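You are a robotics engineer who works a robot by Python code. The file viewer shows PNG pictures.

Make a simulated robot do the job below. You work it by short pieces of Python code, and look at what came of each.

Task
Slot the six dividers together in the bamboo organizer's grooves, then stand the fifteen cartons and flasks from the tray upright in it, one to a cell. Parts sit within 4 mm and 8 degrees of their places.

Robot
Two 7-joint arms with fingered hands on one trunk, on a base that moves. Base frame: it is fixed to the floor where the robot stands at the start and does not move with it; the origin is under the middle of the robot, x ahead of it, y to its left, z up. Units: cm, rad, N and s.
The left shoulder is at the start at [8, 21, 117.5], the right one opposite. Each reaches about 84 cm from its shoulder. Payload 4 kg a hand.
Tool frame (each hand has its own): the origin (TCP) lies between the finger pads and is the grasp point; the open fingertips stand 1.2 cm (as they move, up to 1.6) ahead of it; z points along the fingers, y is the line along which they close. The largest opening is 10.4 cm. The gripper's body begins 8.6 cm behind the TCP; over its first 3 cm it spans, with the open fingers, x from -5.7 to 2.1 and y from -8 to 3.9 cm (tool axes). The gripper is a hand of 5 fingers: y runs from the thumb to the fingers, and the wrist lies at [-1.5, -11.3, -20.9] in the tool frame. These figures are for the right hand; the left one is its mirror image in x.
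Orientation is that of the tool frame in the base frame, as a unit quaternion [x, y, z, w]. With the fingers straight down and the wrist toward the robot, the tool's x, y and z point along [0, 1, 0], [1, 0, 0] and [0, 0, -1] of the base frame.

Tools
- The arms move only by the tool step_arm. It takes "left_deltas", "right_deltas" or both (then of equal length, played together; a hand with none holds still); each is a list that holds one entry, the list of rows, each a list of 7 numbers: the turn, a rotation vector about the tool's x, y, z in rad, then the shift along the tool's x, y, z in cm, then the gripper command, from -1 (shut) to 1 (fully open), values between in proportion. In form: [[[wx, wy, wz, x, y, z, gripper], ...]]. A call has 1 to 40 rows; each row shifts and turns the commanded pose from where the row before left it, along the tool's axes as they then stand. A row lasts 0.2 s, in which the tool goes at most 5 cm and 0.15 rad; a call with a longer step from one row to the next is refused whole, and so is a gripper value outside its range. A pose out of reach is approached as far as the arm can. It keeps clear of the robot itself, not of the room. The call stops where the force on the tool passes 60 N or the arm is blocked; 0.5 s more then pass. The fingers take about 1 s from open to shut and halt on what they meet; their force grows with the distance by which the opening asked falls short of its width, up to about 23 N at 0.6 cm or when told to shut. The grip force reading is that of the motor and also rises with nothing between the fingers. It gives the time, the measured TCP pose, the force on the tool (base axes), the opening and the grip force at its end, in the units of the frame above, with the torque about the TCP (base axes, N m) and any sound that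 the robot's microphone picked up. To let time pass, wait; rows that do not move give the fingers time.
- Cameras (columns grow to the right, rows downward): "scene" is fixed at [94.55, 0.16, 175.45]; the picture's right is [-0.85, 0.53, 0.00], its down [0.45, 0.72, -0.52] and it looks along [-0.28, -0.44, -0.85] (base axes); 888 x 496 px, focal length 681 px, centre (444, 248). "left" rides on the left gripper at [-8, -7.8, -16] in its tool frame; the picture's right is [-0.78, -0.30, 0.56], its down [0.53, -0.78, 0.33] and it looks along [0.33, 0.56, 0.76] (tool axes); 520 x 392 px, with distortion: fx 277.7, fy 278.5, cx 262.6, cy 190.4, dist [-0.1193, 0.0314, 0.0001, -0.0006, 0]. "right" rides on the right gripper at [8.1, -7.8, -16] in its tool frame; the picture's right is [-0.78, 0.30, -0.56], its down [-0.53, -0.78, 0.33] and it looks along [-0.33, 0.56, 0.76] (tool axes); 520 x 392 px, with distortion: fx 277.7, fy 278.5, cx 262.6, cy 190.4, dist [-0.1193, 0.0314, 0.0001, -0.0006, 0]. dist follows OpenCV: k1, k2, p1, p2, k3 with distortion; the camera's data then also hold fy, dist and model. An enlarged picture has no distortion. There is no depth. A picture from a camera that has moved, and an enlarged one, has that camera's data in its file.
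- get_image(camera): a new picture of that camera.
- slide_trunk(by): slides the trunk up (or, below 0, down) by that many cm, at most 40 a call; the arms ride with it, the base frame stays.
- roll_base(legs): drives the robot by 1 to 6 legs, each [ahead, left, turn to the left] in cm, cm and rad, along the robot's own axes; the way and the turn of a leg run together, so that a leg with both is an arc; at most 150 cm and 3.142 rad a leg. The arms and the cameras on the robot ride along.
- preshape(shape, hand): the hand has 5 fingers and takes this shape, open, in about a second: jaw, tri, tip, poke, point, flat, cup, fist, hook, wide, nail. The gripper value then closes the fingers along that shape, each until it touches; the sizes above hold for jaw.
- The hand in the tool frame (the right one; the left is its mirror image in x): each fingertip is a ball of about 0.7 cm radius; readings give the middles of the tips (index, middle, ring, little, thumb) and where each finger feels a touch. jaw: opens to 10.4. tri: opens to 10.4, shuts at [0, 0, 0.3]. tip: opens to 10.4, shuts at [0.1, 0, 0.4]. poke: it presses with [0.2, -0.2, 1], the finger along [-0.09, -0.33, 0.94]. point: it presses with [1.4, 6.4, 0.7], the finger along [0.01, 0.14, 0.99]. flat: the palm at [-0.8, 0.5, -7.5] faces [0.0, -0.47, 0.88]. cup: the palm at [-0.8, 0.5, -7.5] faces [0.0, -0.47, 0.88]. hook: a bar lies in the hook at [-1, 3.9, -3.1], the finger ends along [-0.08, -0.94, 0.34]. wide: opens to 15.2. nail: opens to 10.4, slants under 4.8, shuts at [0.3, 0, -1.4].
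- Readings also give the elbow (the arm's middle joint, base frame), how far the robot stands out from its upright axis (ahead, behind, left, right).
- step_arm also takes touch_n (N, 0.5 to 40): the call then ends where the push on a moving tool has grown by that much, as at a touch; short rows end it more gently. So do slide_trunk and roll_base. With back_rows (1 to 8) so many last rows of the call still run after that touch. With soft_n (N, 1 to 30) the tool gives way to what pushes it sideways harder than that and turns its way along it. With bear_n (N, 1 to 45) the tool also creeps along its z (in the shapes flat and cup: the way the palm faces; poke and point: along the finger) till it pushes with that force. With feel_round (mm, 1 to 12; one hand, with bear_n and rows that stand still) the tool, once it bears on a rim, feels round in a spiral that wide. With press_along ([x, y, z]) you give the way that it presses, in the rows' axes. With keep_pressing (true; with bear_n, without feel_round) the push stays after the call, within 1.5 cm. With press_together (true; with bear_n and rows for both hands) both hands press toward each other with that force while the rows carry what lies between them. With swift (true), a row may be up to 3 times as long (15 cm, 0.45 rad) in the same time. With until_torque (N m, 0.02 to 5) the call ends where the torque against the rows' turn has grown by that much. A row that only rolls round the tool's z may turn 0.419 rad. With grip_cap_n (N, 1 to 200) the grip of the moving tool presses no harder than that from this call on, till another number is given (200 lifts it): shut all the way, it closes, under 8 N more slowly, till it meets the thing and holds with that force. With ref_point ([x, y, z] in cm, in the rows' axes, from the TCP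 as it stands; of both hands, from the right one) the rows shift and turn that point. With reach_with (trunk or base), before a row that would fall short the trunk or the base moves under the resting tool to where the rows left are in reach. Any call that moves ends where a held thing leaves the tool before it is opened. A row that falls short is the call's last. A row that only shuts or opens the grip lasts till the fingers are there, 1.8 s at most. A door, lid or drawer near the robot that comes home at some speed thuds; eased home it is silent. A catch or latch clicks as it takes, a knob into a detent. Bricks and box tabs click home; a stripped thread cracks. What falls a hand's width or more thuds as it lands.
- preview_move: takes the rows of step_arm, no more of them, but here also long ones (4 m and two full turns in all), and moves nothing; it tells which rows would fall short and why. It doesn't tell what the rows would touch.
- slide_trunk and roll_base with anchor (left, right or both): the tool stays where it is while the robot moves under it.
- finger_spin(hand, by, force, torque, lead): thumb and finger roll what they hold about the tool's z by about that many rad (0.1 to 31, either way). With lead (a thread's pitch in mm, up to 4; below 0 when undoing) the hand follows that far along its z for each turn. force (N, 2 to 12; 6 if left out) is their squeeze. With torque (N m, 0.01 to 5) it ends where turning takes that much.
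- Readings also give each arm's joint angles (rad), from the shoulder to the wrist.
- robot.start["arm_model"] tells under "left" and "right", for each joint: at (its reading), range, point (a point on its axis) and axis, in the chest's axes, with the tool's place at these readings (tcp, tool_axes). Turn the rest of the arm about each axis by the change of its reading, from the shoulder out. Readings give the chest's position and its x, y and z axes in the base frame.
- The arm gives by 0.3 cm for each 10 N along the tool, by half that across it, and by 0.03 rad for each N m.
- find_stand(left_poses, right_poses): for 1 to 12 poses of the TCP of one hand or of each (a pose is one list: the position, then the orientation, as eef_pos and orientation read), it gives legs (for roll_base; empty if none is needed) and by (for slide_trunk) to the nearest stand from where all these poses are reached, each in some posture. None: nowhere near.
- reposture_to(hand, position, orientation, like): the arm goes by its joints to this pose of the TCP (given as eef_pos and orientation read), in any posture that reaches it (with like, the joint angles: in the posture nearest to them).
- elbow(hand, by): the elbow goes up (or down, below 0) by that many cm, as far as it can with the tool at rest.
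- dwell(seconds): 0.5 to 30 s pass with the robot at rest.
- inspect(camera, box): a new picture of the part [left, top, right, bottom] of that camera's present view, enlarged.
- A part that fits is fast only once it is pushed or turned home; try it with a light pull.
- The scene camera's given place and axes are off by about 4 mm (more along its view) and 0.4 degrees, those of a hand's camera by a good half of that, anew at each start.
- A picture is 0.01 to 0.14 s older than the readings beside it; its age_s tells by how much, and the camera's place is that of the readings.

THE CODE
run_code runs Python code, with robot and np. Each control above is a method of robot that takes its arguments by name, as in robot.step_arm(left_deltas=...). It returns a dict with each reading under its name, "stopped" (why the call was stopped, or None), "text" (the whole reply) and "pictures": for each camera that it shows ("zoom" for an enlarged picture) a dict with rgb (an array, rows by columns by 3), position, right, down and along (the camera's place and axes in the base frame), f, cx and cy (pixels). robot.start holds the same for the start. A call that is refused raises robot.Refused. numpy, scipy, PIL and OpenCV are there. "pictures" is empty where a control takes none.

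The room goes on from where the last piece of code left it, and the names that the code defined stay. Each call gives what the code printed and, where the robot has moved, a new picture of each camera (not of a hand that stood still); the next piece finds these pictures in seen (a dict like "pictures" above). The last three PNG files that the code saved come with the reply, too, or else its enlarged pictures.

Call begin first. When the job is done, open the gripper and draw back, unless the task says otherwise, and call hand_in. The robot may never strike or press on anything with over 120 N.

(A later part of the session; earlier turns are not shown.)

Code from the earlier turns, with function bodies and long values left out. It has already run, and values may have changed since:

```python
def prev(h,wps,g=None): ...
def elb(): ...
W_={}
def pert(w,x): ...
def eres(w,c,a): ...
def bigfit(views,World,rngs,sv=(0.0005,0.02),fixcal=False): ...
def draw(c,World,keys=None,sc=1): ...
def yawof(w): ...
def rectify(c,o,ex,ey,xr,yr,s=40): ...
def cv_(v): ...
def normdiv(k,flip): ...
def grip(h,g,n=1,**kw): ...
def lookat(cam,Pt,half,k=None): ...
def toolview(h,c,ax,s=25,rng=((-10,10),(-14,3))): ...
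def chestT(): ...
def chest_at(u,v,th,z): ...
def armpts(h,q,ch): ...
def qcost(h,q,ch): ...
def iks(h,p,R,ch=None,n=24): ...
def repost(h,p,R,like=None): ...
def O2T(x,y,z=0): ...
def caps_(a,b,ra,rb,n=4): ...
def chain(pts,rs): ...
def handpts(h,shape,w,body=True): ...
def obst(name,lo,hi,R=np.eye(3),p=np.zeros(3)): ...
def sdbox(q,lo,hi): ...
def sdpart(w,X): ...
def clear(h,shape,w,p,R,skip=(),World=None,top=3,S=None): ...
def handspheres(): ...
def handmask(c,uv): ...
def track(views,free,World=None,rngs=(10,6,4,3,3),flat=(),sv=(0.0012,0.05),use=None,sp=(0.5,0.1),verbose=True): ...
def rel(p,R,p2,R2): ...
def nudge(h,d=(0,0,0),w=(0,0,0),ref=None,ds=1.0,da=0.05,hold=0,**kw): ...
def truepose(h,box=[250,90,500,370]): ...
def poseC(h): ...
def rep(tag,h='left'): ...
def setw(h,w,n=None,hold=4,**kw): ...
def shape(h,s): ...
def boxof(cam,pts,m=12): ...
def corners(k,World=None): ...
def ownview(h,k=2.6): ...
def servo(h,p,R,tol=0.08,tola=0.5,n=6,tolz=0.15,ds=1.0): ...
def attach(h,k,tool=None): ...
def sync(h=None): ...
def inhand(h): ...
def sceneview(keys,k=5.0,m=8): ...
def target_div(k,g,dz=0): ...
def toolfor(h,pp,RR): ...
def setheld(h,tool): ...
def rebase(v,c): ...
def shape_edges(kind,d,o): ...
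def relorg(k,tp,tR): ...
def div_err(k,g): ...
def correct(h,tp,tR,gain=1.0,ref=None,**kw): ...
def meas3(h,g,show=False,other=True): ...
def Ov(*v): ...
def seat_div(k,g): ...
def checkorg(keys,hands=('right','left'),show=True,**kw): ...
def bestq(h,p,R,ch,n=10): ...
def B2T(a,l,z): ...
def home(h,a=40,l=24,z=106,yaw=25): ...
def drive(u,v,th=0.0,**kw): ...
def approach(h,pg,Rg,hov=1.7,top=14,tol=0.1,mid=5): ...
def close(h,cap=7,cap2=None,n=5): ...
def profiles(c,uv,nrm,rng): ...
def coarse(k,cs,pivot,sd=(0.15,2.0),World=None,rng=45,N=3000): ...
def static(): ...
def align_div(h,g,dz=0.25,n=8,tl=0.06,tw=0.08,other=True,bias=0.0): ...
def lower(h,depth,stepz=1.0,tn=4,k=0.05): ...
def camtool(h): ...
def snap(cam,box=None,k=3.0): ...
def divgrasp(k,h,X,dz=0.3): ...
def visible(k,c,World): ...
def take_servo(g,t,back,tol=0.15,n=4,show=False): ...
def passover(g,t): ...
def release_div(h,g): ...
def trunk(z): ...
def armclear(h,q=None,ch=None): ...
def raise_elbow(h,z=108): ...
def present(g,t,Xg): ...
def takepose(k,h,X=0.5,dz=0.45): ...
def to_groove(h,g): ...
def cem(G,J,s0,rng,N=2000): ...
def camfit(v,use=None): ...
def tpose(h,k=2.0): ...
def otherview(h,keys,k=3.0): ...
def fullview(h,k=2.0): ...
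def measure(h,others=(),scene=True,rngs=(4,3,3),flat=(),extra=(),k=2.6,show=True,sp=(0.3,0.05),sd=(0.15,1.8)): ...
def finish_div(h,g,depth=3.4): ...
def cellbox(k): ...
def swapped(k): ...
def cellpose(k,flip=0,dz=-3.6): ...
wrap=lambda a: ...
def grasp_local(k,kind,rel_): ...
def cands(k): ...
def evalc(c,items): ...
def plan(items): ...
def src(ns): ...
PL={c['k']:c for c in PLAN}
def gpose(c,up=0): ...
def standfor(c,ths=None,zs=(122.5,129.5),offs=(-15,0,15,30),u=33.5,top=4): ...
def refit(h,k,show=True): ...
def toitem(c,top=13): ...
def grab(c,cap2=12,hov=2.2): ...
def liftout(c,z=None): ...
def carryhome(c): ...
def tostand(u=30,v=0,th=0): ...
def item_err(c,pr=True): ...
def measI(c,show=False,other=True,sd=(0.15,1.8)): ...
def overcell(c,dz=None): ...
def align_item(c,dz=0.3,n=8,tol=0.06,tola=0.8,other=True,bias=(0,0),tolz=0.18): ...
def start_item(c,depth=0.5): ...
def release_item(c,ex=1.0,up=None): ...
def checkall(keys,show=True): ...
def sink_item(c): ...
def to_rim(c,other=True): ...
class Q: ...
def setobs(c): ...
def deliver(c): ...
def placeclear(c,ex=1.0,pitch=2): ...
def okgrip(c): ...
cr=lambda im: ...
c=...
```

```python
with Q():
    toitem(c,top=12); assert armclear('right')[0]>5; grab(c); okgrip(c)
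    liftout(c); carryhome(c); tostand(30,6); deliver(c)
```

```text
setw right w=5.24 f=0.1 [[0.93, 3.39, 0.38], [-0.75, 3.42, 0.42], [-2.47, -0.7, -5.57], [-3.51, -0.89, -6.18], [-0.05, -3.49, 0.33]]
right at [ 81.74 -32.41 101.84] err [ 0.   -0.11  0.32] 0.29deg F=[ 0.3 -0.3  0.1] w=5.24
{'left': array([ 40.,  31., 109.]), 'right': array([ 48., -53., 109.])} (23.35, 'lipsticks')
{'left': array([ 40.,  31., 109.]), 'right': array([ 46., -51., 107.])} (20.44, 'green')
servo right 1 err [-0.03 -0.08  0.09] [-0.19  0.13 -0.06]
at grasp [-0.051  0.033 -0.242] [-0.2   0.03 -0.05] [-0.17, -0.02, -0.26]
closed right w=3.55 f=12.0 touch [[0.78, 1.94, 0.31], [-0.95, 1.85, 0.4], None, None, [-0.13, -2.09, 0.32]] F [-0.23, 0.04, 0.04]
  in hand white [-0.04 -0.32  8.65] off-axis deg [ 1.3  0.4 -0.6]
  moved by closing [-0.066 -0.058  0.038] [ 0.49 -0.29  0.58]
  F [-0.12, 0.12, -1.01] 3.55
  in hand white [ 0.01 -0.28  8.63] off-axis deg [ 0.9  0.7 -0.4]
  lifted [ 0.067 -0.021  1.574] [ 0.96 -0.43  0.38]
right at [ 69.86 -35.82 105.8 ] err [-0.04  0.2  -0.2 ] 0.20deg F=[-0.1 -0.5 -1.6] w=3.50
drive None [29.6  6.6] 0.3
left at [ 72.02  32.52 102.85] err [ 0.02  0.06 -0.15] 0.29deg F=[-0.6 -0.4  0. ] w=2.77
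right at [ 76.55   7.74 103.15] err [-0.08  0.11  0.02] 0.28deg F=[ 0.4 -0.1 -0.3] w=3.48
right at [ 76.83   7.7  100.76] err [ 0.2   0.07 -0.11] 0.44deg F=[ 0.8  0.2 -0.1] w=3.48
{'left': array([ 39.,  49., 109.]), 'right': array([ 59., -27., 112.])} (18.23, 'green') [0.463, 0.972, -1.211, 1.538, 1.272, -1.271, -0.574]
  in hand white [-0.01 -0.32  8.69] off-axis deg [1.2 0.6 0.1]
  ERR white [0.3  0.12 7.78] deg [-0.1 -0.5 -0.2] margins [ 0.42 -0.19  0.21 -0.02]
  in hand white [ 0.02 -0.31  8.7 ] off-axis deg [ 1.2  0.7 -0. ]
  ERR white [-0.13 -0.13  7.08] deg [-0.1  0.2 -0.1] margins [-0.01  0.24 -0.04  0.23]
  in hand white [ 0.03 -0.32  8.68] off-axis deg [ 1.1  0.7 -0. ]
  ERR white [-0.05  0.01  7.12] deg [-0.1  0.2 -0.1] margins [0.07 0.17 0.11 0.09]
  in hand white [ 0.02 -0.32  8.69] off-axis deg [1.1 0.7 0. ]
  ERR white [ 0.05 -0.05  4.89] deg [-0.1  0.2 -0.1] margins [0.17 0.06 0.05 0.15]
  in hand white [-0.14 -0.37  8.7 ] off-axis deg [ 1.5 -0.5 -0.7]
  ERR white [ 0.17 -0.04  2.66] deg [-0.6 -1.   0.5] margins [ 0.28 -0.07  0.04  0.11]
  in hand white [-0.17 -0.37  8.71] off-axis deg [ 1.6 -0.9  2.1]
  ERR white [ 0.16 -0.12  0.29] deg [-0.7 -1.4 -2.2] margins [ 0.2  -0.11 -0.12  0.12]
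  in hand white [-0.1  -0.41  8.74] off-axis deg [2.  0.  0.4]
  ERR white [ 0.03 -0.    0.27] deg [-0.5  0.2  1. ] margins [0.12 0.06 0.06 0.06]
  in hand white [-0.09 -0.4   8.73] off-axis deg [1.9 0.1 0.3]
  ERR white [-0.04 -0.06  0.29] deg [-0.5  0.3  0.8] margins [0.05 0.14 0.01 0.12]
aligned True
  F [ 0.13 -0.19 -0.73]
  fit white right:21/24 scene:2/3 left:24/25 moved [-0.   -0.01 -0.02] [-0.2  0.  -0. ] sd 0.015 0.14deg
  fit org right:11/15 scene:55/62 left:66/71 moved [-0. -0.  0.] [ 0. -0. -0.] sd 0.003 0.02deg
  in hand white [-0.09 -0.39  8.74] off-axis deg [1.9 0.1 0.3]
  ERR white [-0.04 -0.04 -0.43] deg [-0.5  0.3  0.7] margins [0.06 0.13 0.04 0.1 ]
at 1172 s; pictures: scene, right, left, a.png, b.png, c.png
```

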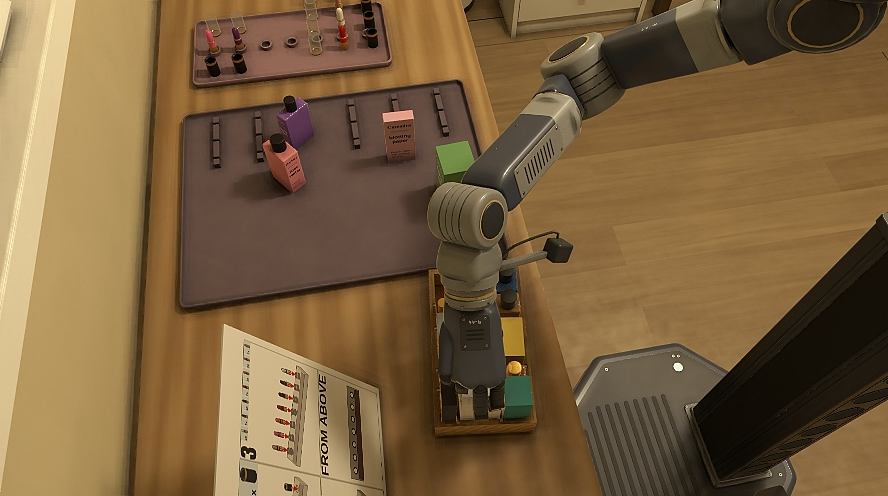

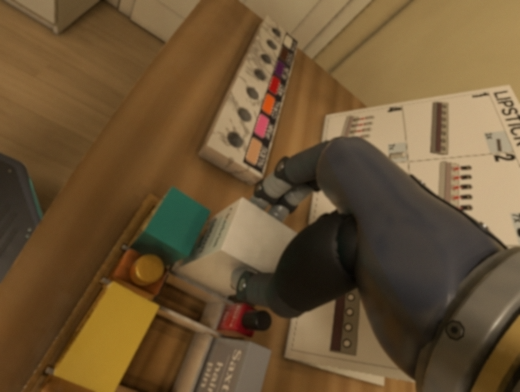

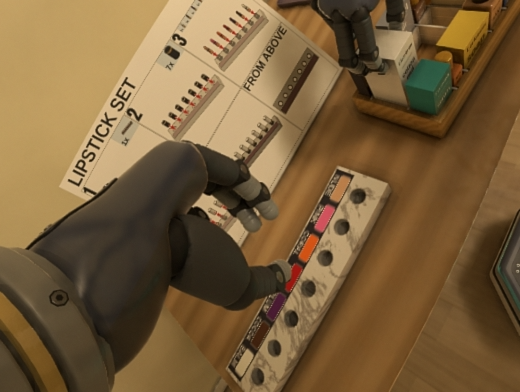

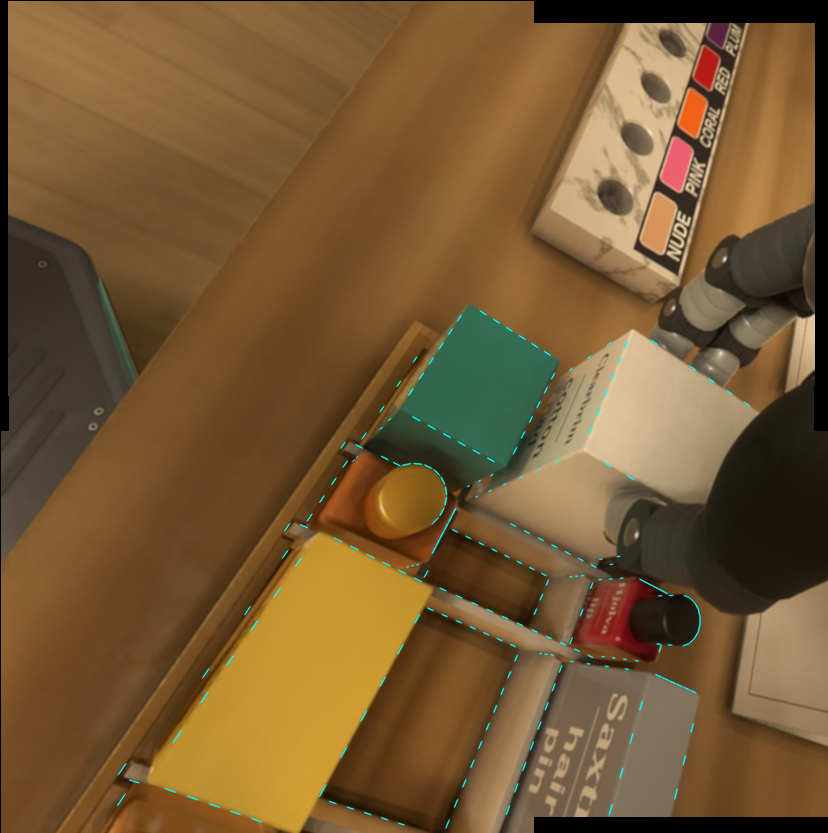

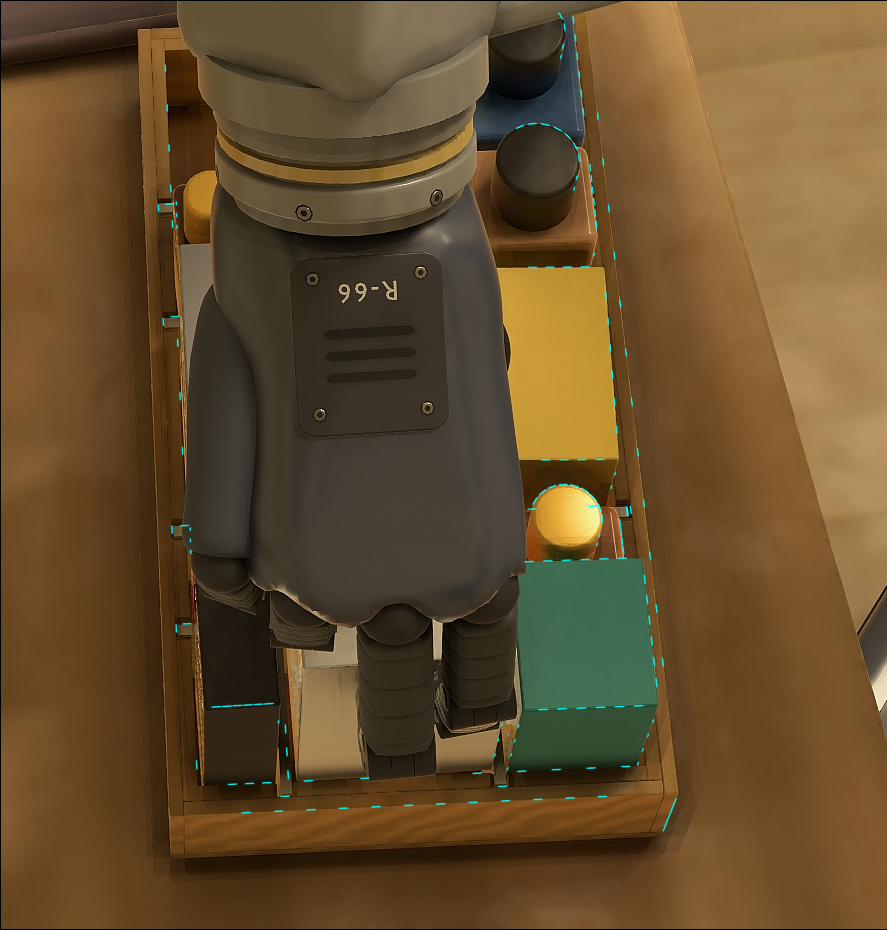

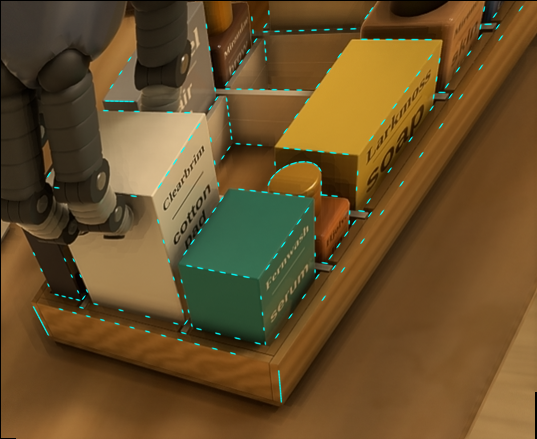

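```python
with Q():
    sink_item(c); release_item(c)
    home('left'); home('right',l=30)
    c=PL['green']; pg,Rg=gpose(c); print(c['wd'],clear('left','tri',c['wd']+1.4,pg,Rg,skip=['green']),placeclear(c))
    tostand(30,-16,0); print(prev('left',[(pg+[0,0,12],Rg),(pg,Rg)]),elb())
```

```text
lower 0.65 [-0.  -0.1 -0.7] [-0.3  0.6 -2.1]
   lower 1.3 [ 0.1 -0.4 -0.7] [-1.1 -0.2 -1.6]
  in hand white [-0.09 -0.42  8.74] off-axis deg [2.1 0.1 0.4]
  ERR white [-0.03  0.07 -1.61] deg [-0.7  0.3  0.7] margins [ 0.08  0.12  0.16 -0.02]
   lower 0.65 [-0.1  0.1 -0.8] [-0.1 -1.4 -1.8]
   lower 1.3 [ 0.3 -0.4 -0.9] [-0.1  0.4 -0.2]
   lower 1.84 [-0.  -0.3 -0.8] [-0.3 -0.1 -1.7]
  in hand white [-0.02 -0.37  8.72] off-axis deg [1.5 0.5 0.9]
  ERR white [-0.17  0.12 -3.49] deg [0.3 0.9 0.3] margins [-0.    0.23  0.19 -0.01]
setw right w=5.00 f=0.1 [[0.85, 3.18, 0.41], [-0.76, 3.36, 0.41], [-2.52, -0.6, -5.46], [-3.54, -0.77, -6.32], [-0.08, -3.26, 0.39]]
  fit white scene:17/24 right:33/33 left:32/32 moved [-0.07  0.11  0.06] [ 0.2 -0.4  0.8] sd 0.021 0.13deg
  SEAT white [-0.08  0.1   0.06] [ 0.3 -0.3  0.8]
left at [ 69.22  30.59 106.11] err [-0.21 -0.25  0.11] 0.60deg F=[-0.3  1.  -0.5] w=2.77
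right at [ 69.94 -22.96 105.84] err [ 0.21  0.21 -0.16] 0.30deg F=[0.3 0.  0. ] w=5.03
5.856128583797325 [(4.34, 'pink'), (8.34, 'table'), (10.89, 'comb72')] [(1.29, 'white'), (1.95, 'grey'), (2.15, 'brown')]
drive None [ 30.6 -17. ] 0.3
every row is in reach {'left': array([ 39.,  26., 109.]), 'right': array([ 38., -59., 108.])}
at 1191 s; pictures: scene, right, left, a.png, b.png, c.png
```

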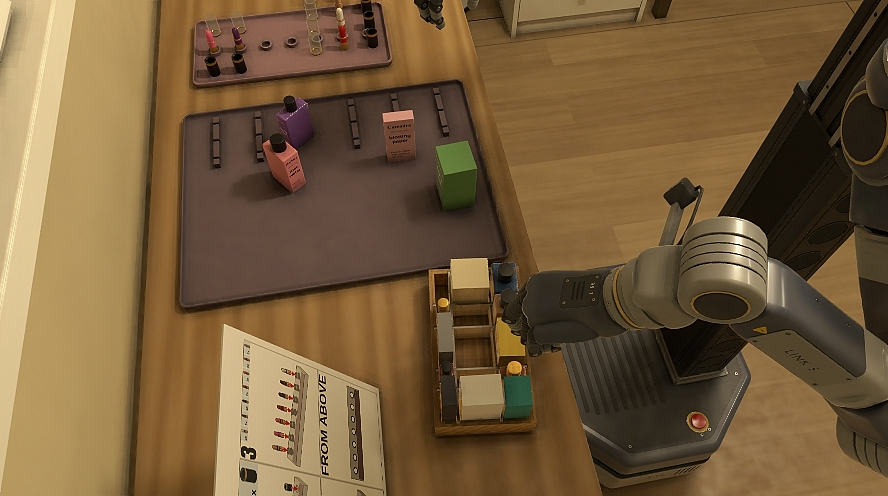

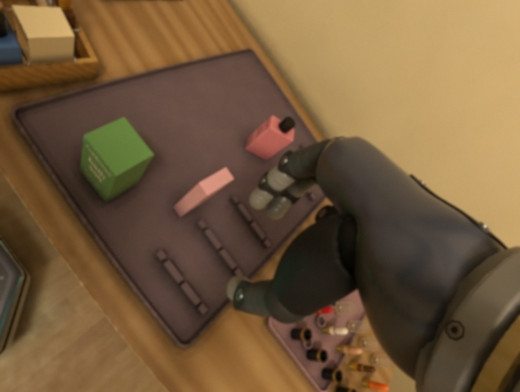

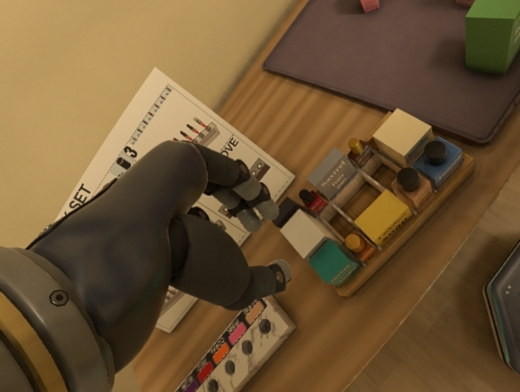

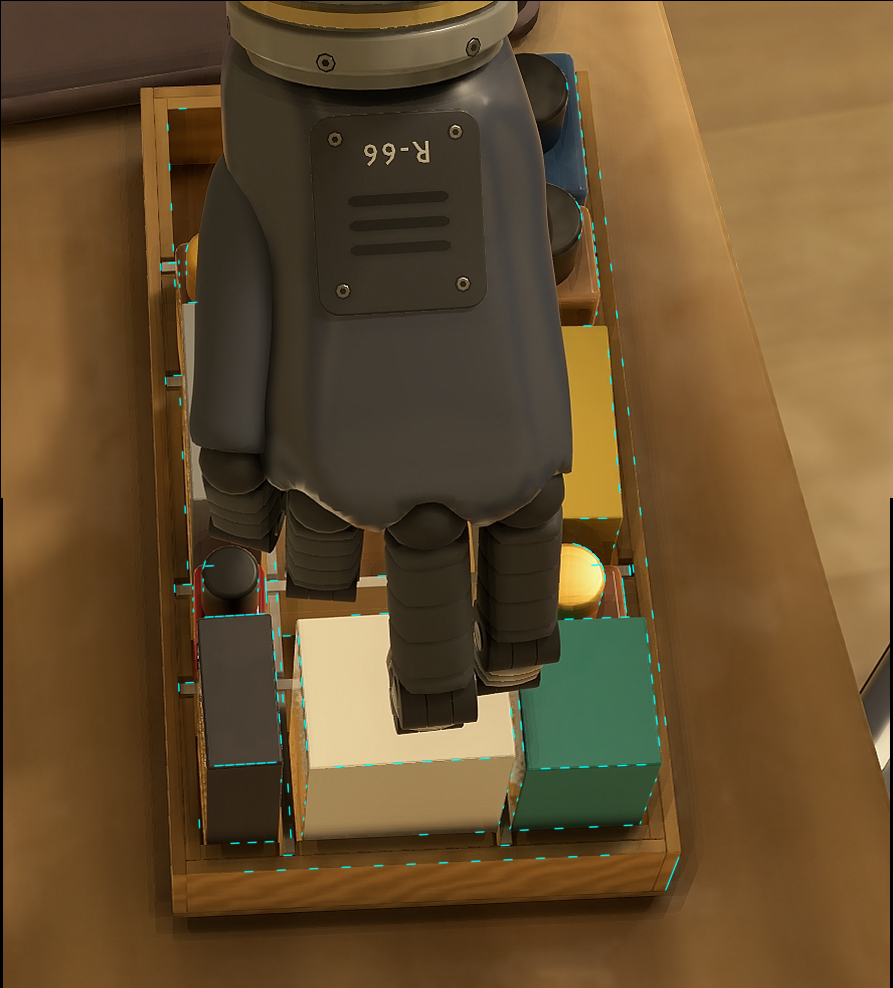

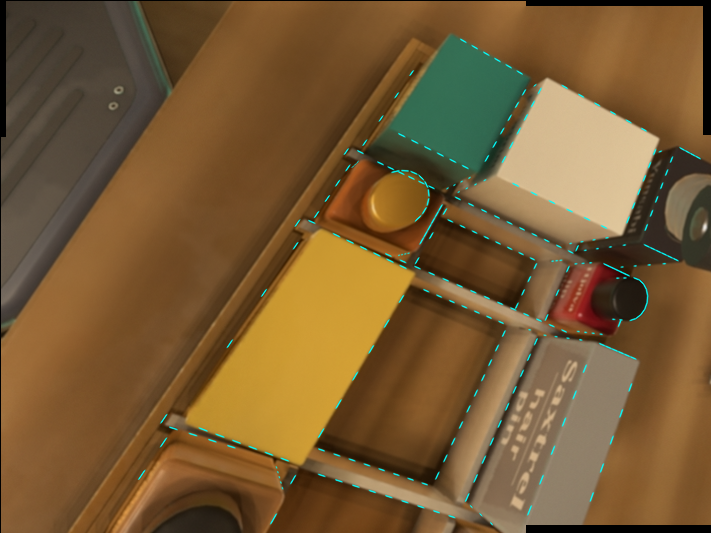

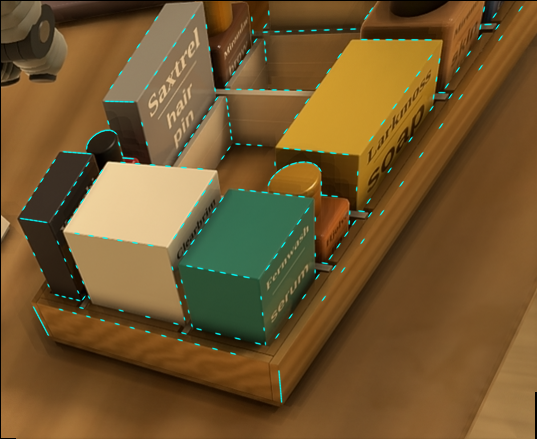

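```python
with Q():
    home('right',l=36)
    toitem(c,top=12); assert armclear('left')[0]>5; grab(c,cap2=15); okgrip(c)
```

```text
right at [ 70.47 -53.1  105.99] err [-0.28 -0.24 -0.01] 0.25deg F=[-0.   0.3 -0.3] w=5.03
setw left w=7.30 f=0.0 [[-0.87, 4.19, 0.44], [0.93, 4.29, 0.43], [2.47, -0.74, -5.68], [3.63, -0.82, -6.23], [0.07, -4.41, 0.36]]
left at [ 73.09 -30.67 101.94] err [ 0.34 -0.21  0.01] 0.33deg F=[-0.6 -0.9  0.3] w=7.31
{'left': array([ 64.,   9., 114.]), 'right': array([ 36., -59., 109.])} (19.66, 'teal')
{'left': array([ 62.,  10., 112.]), 'right': array([ 36., -59., 109.])} (17.94, 'teal')
servo left 2 err [0.03 0.06 0.03] [ 0.18 -0.14 -0.2 ]
at grasp [ 0.138  0.069 -0.025] [ 0.26 -0.17 -0.24] [-0.06, -0.11, -0.58]
closed left w=5.11 f=14.7 touch [[-0.86, 2.69, 0.4], [0.89, 2.67, 0.39], None, None, [-0.08, -3.05, 0.34]] F [-0.4, 0.18, -0.19]
  in hand green [-0.16 -0.56  9.26] off-axis deg [ 2.8 -0.2 -0.4]
  moved by closing [0.051 0.176 0.11 ] [1.04 0.06 0.14]
  F [-0.04, 0.3, -1.21] 5.12
  fit green left:37/41 scene:22/27 moved [-0.02  0.08 -0.16] [ 0.2  0.2 -0.1] sd 0.033 0.10deg
  in hand green [-0.09 -0.36  9.47] off-axis deg [ 2.1 -0.2 -0.3]
  lifted [-0.005 -0.149  1.386] [0.31 0.17 0.12]
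at 1210 s; pictures: scene, right, left, a.png, b.png
```

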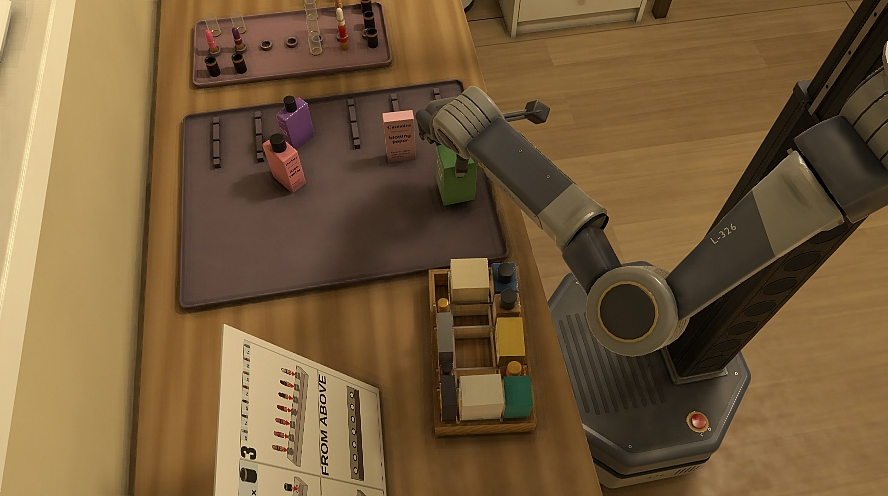

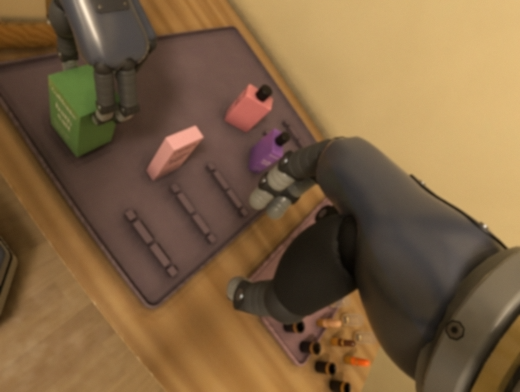

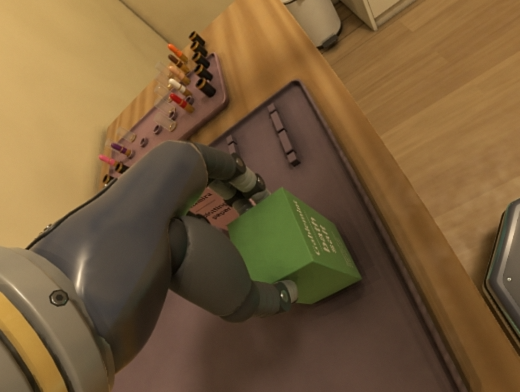

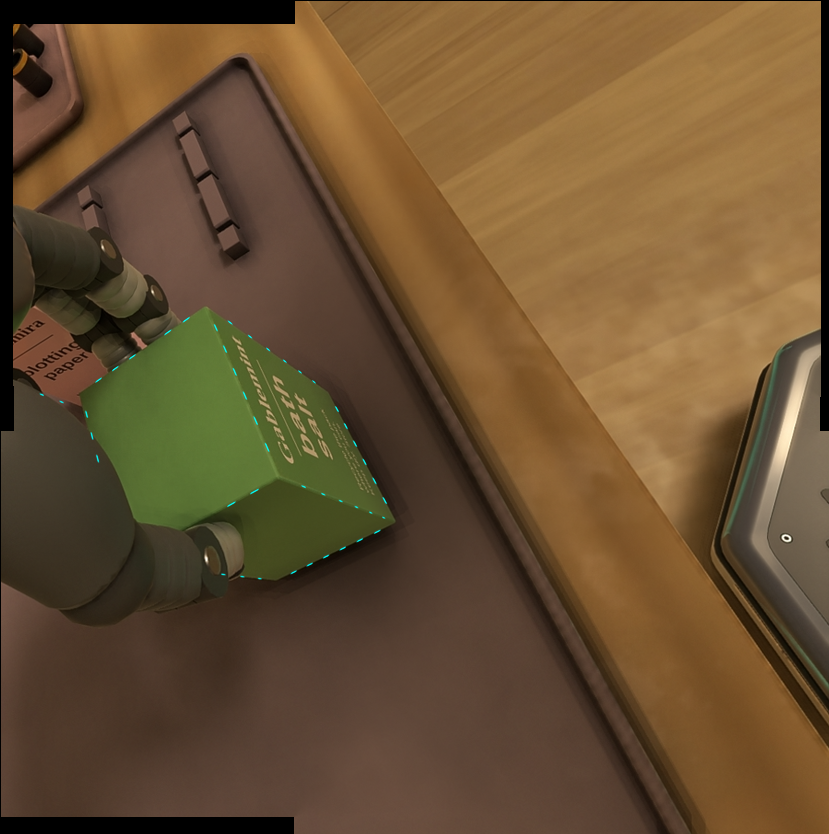

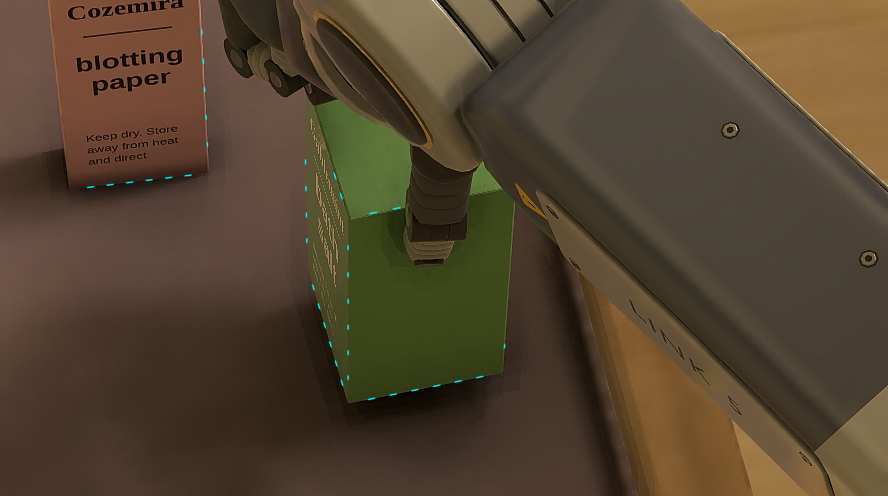

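```python
with Q():
    liftout(c); carryhome(c); tostand(30,0); deliver(c)
```

```text
left at [ 70.67   7.26 105.98] err [ 0.19  0.11 -0.02] 0.29deg F=[-0.3  0.1 -1.6] w=5.12
drive None [30.  -0.2] 0.0
right at [ 72.37 -27.18 103.16] err [ 0.37 -0.18  0.16] 0.07deg F=[ 0.5 -0.2 -0.6] w=5.03
left at [ 75.49  -1.04 104.17] err [-0.18 -0.18  0.2 ] 0.11deg F=[ 0.6 -0.5 -1. ] w=5.06
left at [ 75.7   -0.75 101.52] err [ 0.03  0.11 -0.19] 0.11deg F=[ 0.7 -0.1 -0.8] w=5.06
{'left': array([ 60.,  34., 114.]), 'right': array([ 39., -41., 107.])} (21.4, 'shelf') [0.445, 1.04, -1.213, 1.438, 1.499, -1.356, -0.88]
  in hand green [-0.03 -0.39  9.2 ] off-axis deg [ 0.8  0.8 -0.6]
  ERR green [-0.01  0.38  7.89] deg [-1.4 -1.   0.5] margins [ 0.09  0.11  0.51 -0.26]
  in hand green [-0.   -0.38  9.19] off-axis deg [ 0.8  0.9 -0.6]
  ERR green [0.04 0.06 7.27] deg [ 0.  -0.3 -0.1] margins [0.16 0.08 0.2  0.09]
  in hand green [-0.02 -0.38  9.25] off-axis deg [ 1.   0.7 -0.6]
  ERR green [ 0.01 -0.18  5.08] deg [ 0.2 -0.1 -0. ] margins [ 0.13  0.12 -0.03  0.33]
  in hand green [ 0.06 -0.39  9.26] off-axis deg [1.1 0.8 0.3]
  ERR green [0.18 0.02 2.82] deg [ 0.3 -0.2 -0.9] margins [ 0.26 -0.1   0.12  0.09]
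  in hand green [-0.   -0.39  9.22] off-axis deg [1.7 0.6 0.1]
  ERR green [-0.13 -0.04  0.62] deg [ 1.  -0.  -0.7] margins [-0.04  0.21  0.08  0.15]
  in hand green [ 0.03 -0.39  9.19] off-axis deg [ 1.6  0.9 -0. ]
  ERR green [0.01 0.02 0.43] deg [ 0.4 -0.2 -0.7] margins [0.11 0.08 0.14 0.09]
aligned True
  F [ 0.08 -0.23 -1.1 ]
  fit green left:24/28 right:15/22 moved [ 0.02  0.01 -0.01] [ 0.1 -0.1 -0. ] sd 0.021 0.15deg
  fit org left:21/22 scene:18/19 right:82/88 moved [-0.  0.  0.] [ 0. -0. -0.] sd 0.004 0.02deg
  in hand green [-0.1  -0.42  9.32] off-axis deg [ 1.6  0.2 -1.4]
  ERR green [-0.1   0.08 -0.67] deg [0.4 0.5 0.7] margins [-0.01  0.19  0.19  0.04]
at 1232 s; pictures: scene, right, left, a.png, b.png, c.png
```

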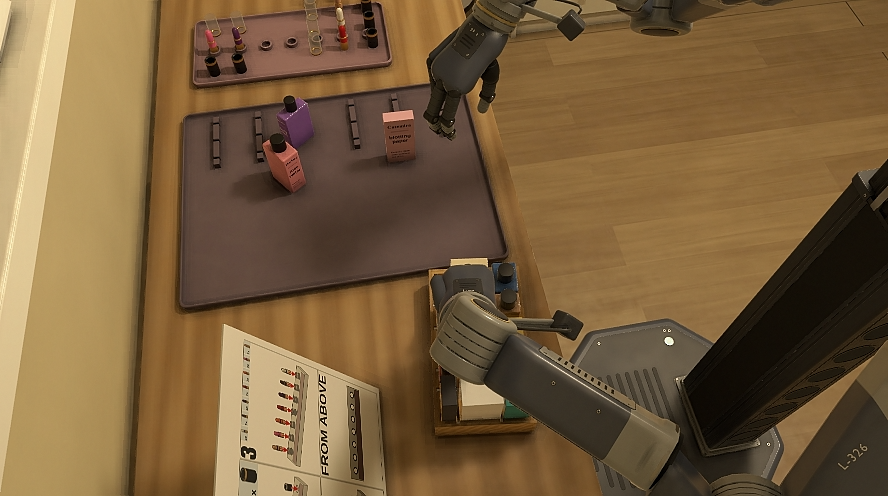

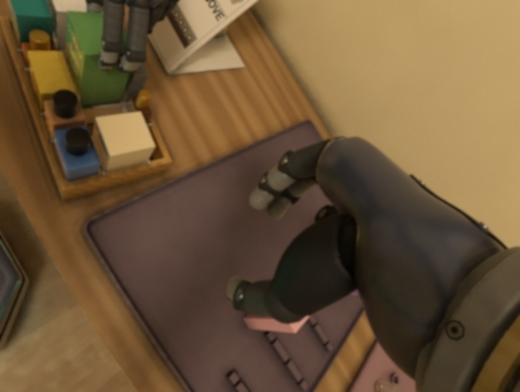

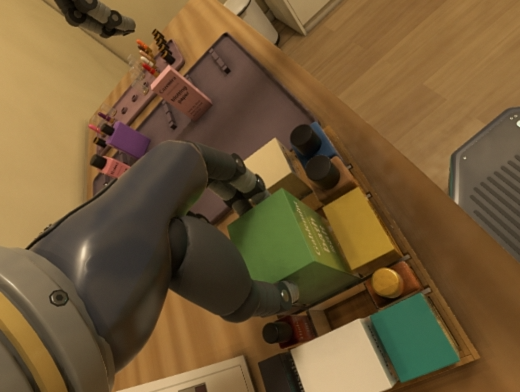

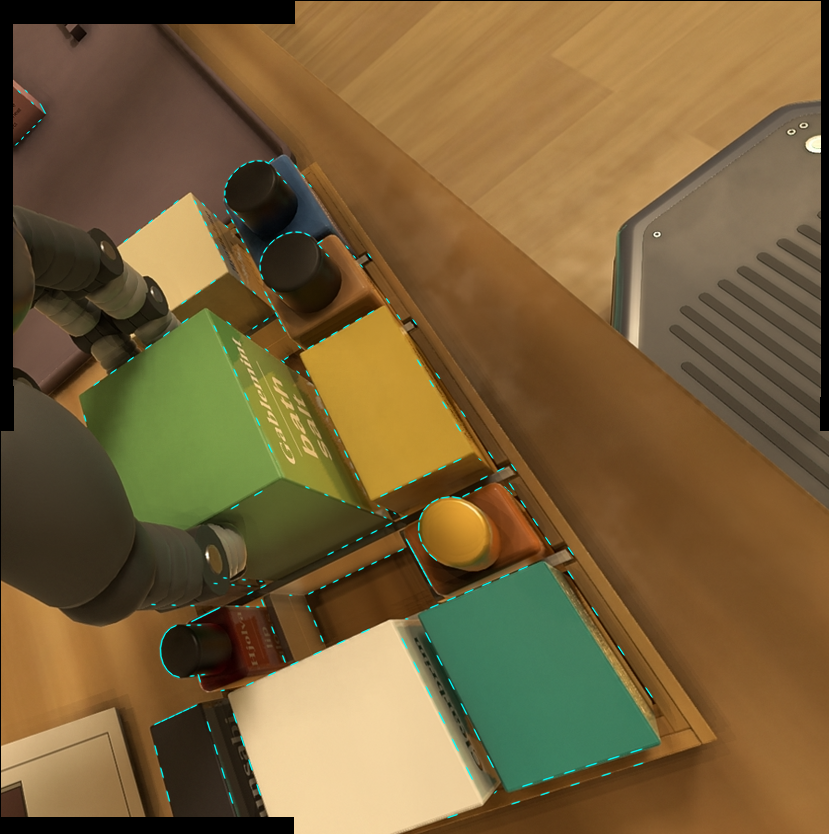

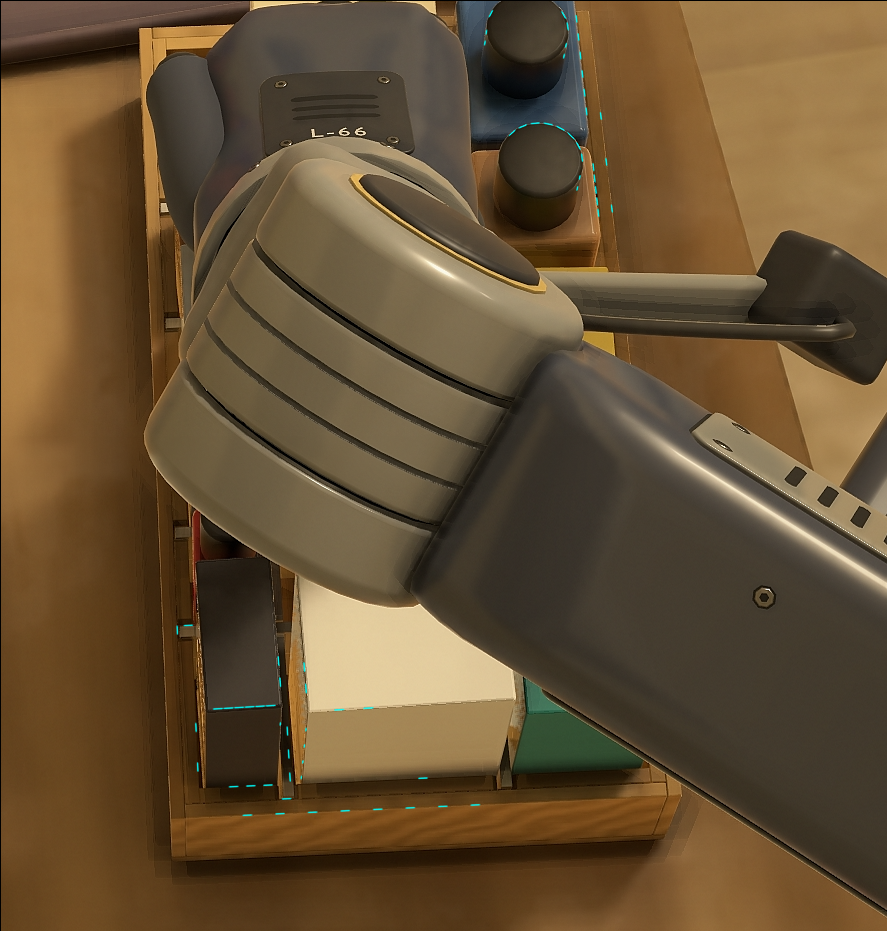

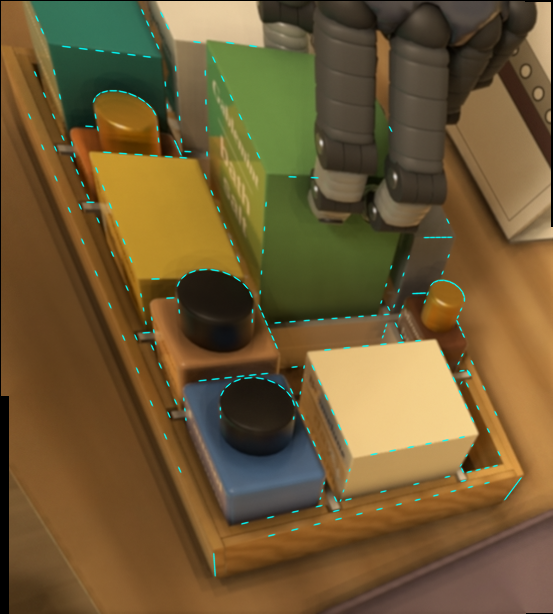

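```python
with Q():
    sink_item(c); release_item(c)
    home('left'); home('right')
for k in ['rose','purple']:
    c0=PL[k]; print(k,c0['h'],c0['r'],c0['flip'],c0['z'],c0['drop'],c0['wd'],placeclear(c0))
    for h in ('left','right'):
        for dr in (-30,-15,0,15,30):
            tp,tR=cellpose(k,c0['flip']); y0=np.degrees(np.arctan2(tR[1,0],tR[0,0])); r=wrap(-7.5+dr-y0)
            print('  ',h,dr,'r',round(r),'pickyaw',round(wrap(yawof(W_[k])+r)),[placeclear(dict(c0,h=h,r=r,z=c0['z']+dz,drop=dp),ex=0.8)[0] for dz,dp in [(0,0.15),(0.35,0.15),(0.35,0.6),(0.35,1.0)]])
print(placeclear(PL['pink']))
```

```text
lower 0.65 [ 0.3 -0.1 -1.2] [ 1.2 -1.  -1.5]
   lower 1.3 [-0.   0.1 -1. ] [ 0.1  0.  -1.1]
  in hand green [-0.02 -0.38  9.31] off-axis deg [ 1.1  0.4 -0.4]
  ERR green [-0.17  0.09 -1.93] deg [-0.1  0.3 -0.3] margins [-0.04  0.27  0.23  0.04]
   lower 0.65 [ 0.1  0.2 -1.4] [ 0.3  0.3 -0.9]
   lower 1.3 [-0.1 -0.4 -1. ] [-0.3  0.1 -1.4]
   lower 1.52 [ 0.1 -0.2 -1. ] [ 0.3  0.4 -1.4]
  in hand green [-0.07 -0.39  9.29] off-axis deg [ 1.2  0.3 -0.4]
  ERR green [-0.16 -0.06 -3.4 ] deg [-0.   0.4 -0.3] margins [-0.02  0.25  0.07  0.2 ]
setw left w=6.92 f=0.2 [[-0.9, 4.13, 0.39], [0.89, 4.13, 0.38], [2.5, -0.71, -5.59], [3.64, -0.8, -6.23], [-0.05, -4.36, 0.39]]
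  fit green right:29/32 left:32/34 moved [-0.1  -0.01  0.04] [ 0.2 -0.1  0. ] sd 0.025 0.16deg
  SEAT green [-0.1  -0.02  0.04] [ 0.2 -0.1  0. ]
left at [ 69.72  23.85 105.83] err [-0.22  0.05 -0.17] 0.69deg F=[0.1 0.6 0.1] w=6.92
right at [ 69.89 -24.42 105.84] err [-0.07 -0.22 -0.16] 0.16deg F=[ 0.   0.8 -0.4] w=5.03
rose left 75 1 10.358158195109546 0.15 2.305046725388968 [(0.71, 'green'), (1.17, 'tint'), (1.44, 'grey')]
   left -30 r 60 pickyaw -84 [(0.19, 'green'), (0.31, 'green'), (0.59, 'green'), (0.9, 'green')]
   left -15 r 75 pickyaw -69 [(0.73, 'green'), (0.81, 'green'), (1.01, 'green'), (1.26, 'green')]
   left 0 r 90 pickyaw -54 [(0.47, 'green'), (0.57, 'green'), (0.82, 'green'), (1.1, 'green')]
   left 15 r 105 pickyaw -39 [(-0.08, 'green'), (0.1, 'green'), (0.45, 'green'), (0.81, 'green')]
   left 30 r 120 pickyaw -24 [(-0.47, 'green'), (-0.15, 'green'), (0.29, 'green'), (0.69, 'green')]
   right -30 r 60 pickyaw -84 [(0.19, 'green'), (0.31, 'green'), (0.59, 'green'), (0.9, 'green')]
   right -15 r 75 pickyaw -69 [(0.73, 'green'), (0.81, 'green'), (1.01, 'green'), (1.26, 'green')]
   right 0 r 90 pickyaw -54 [(0.5, 'green'), (0.6, 'green'), (0.84, 'green'), (1.12, 'green')]
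   right 15 r 105 pickyaw -39 [(-0.05, 'green'), (0.12, 'green'), (0.47, 'green'), (0.82, 'green')]
   right 30 r 120 pickyaw -24 [(-0.45, 'green'), (-0.14, 'green'), (0.3, 'green'), (0.69, 'green')]
purple right 180 1 9.781774876116668 0.9 1.8248478912851476 [(0.24, 'green'), (0.47, 'white'), (0.73, 'black')]
   left -30 r 150 pickyaw 10 [(-0.7, 'green'), (-0.7, 'green'), (-0.32, 'green'), (0.08, 'green')]
   left -15 r 165 pickyaw 25 [(-0.4, 'green'), (-0.29, 'green'), (-0.14, 'green'), (0.18, 'green')]
   left 0 r -180 pickyaw 40 [(0.16, 'white'), (0.21, 'green'), (0.29, 'green'), (0.5, 'green')]
   left 15 r -165 pickyaw 55 [(-0.35, 'white'), (-0.2, 'white'), (0.17, 'white'), (0.54, 'white')]
   left 30 r -150 pickyaw 70 [(-0.71, 'white'), (-0.36, 'white'), (0.09, 'white'), (0.35, 'green')]
   right -30 r 150 pickyaw 10 [(-0.87, 'green'), (-0.72, 'green'), (-0.32, 'green'), (0.08, 'green')]
   right -15 r 165 pickyaw 25 [(-0.53, 'green'), (-0.38, 'green'), (-0.16, 'green'), (0.17, 'green')]
   right 0 r -180 pickyaw 40 [(0.16, 'green'), (0.18, 'green'), (0.26, 'green'), (0.48, 'green')]
   right 15 r -165 pickyaw 55 [(-0.31, 'white'), (-0.18, 'white'), (0.18, 'white'), (0.55, 'white')]
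   right 30 r -150 pickyaw 70 [(-0.71, 'white'), (-0.36, 'white'), (0.09, 'white'), (0.35, 'green')]
[(0.98, 'cream'), (3.16, 'brown'), (4.96, 'blue')]
at 1249 s; pictures: scene, right, left, a.png, b.png, c.png
```

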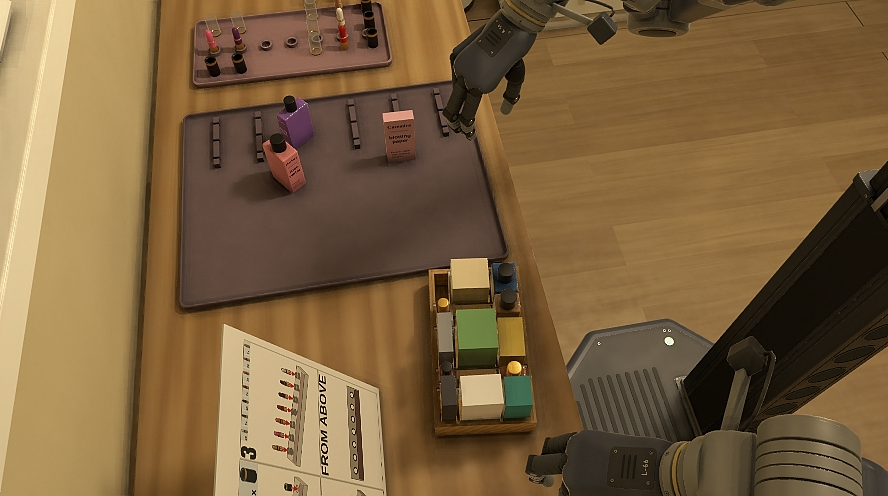

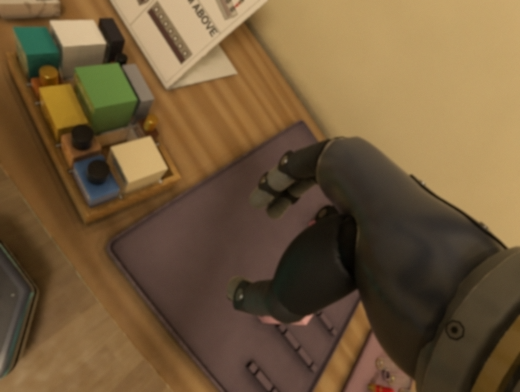

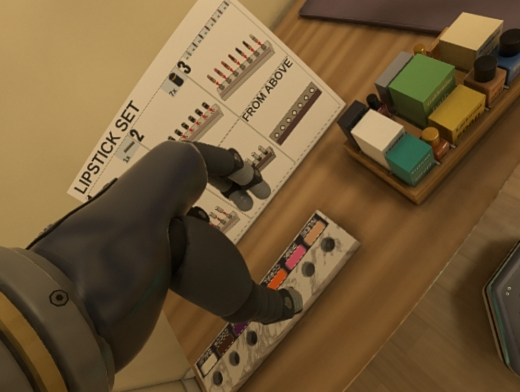

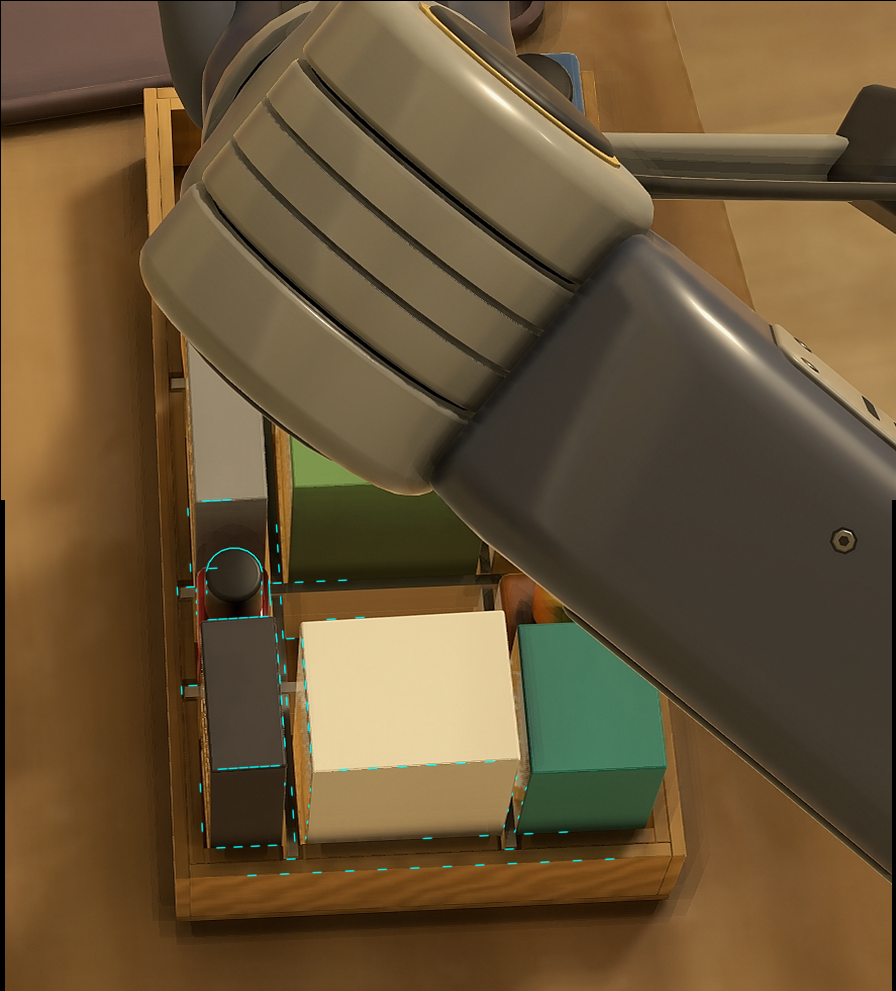

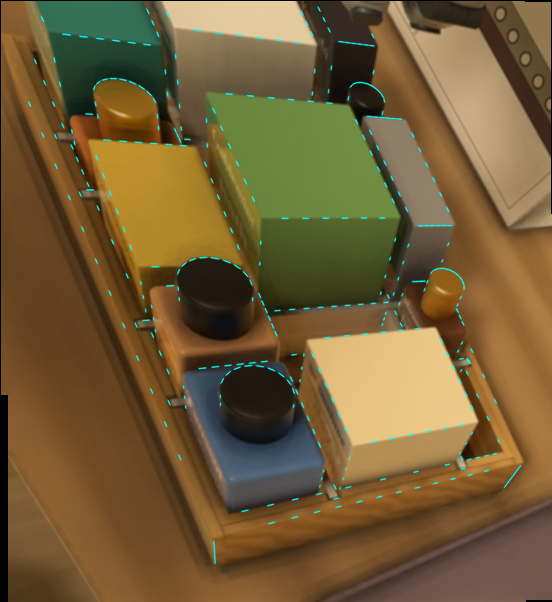

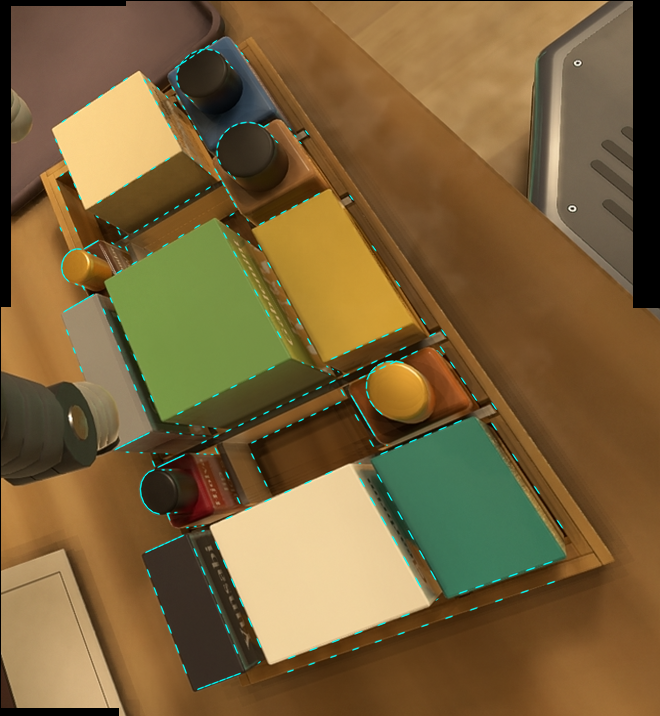

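```python
c=PL['rose']; c['z']+=0.1; c['drop']=0.25
with Q():
    tostand(33.5,-24,-35); pg,Rg=gpose(c); print(prev('left',[(pg+[0,0,12],Rg),(pg,Rg)]),elb(),armclear('left'))
    raise_elbow('left',110); toitem(c,top=12); assert armclear('left')[0]>5; grab(c,cap2=14); okgrip(c)
```

```text
drive None [ 33.6 -23.7] -0.2
drive None [ 33.8 -23.9] -34.4
every row is in reach {'left': array([ 65.,   6., 109.]), 'right': array([ 18., -63., 107.])} (14.19, 'teal')
setw left w=3.78 f=0.1 [[-0.95, 2.54, 0.4], [0.86, 2.48, 0.47], [2.49, -0.73, -5.48], [3.6, -0.75, -6.1], [0.03, -2.68, 0.28]]
left at [100.35 -38.24 103.11] err [0.06 0.17 0.07] 0.31deg F=[-0.7 -0.3  0. ] w=3.78
{'left': array([ 78.,  -5., 116.]), 'right': array([ 18., -63., 107.])} (6.79, 'shelf')
{'left': array([ 76.,  -5., 113.]), 'right': array([ 19., -63., 107.])} (12.01, 'shelf')
servo left 2 err [ 0.03  0.02 -0.01] [ 0.27 -0.01 -0.14]
at grasp [ 0.015 -0.051  0.027] [ 0.21 -0.15 -0.15] [0.04, -0.02, -0.07]
closed left w=1.34 f=14.4 touch [[-0.69, 0.81, 0.42], [0.63, 0.85, 0.36], None, None, [-0.19, -1.28, 0.27]] F [-0.11, -0.04, 0.05]
  in hand rose [-0.06 -0.38 10.48] off-axis deg [  2.    0.3 -14.3]
  moved by closing [-0.023 -0.001  0.027] [ 0.19 -0.21 -0.89]
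  F [0.15, -0.18, -1.43] 1.33
  fit rose left:31/31 scene:21/21 moved [-0.  0. -0.] [ 0.  -0.   0.3] sd 0.021 0.16deg
  in hand rose [-0.02 -0.36 10.52] off-axis deg [  1.9   0.5 -13.9]
  lifted [ 0.039 -0.025  1.474] [ 0.31 -0.38 -1.22]
at 1269 s; pictures: scene, right, left, a.png, b.png
```

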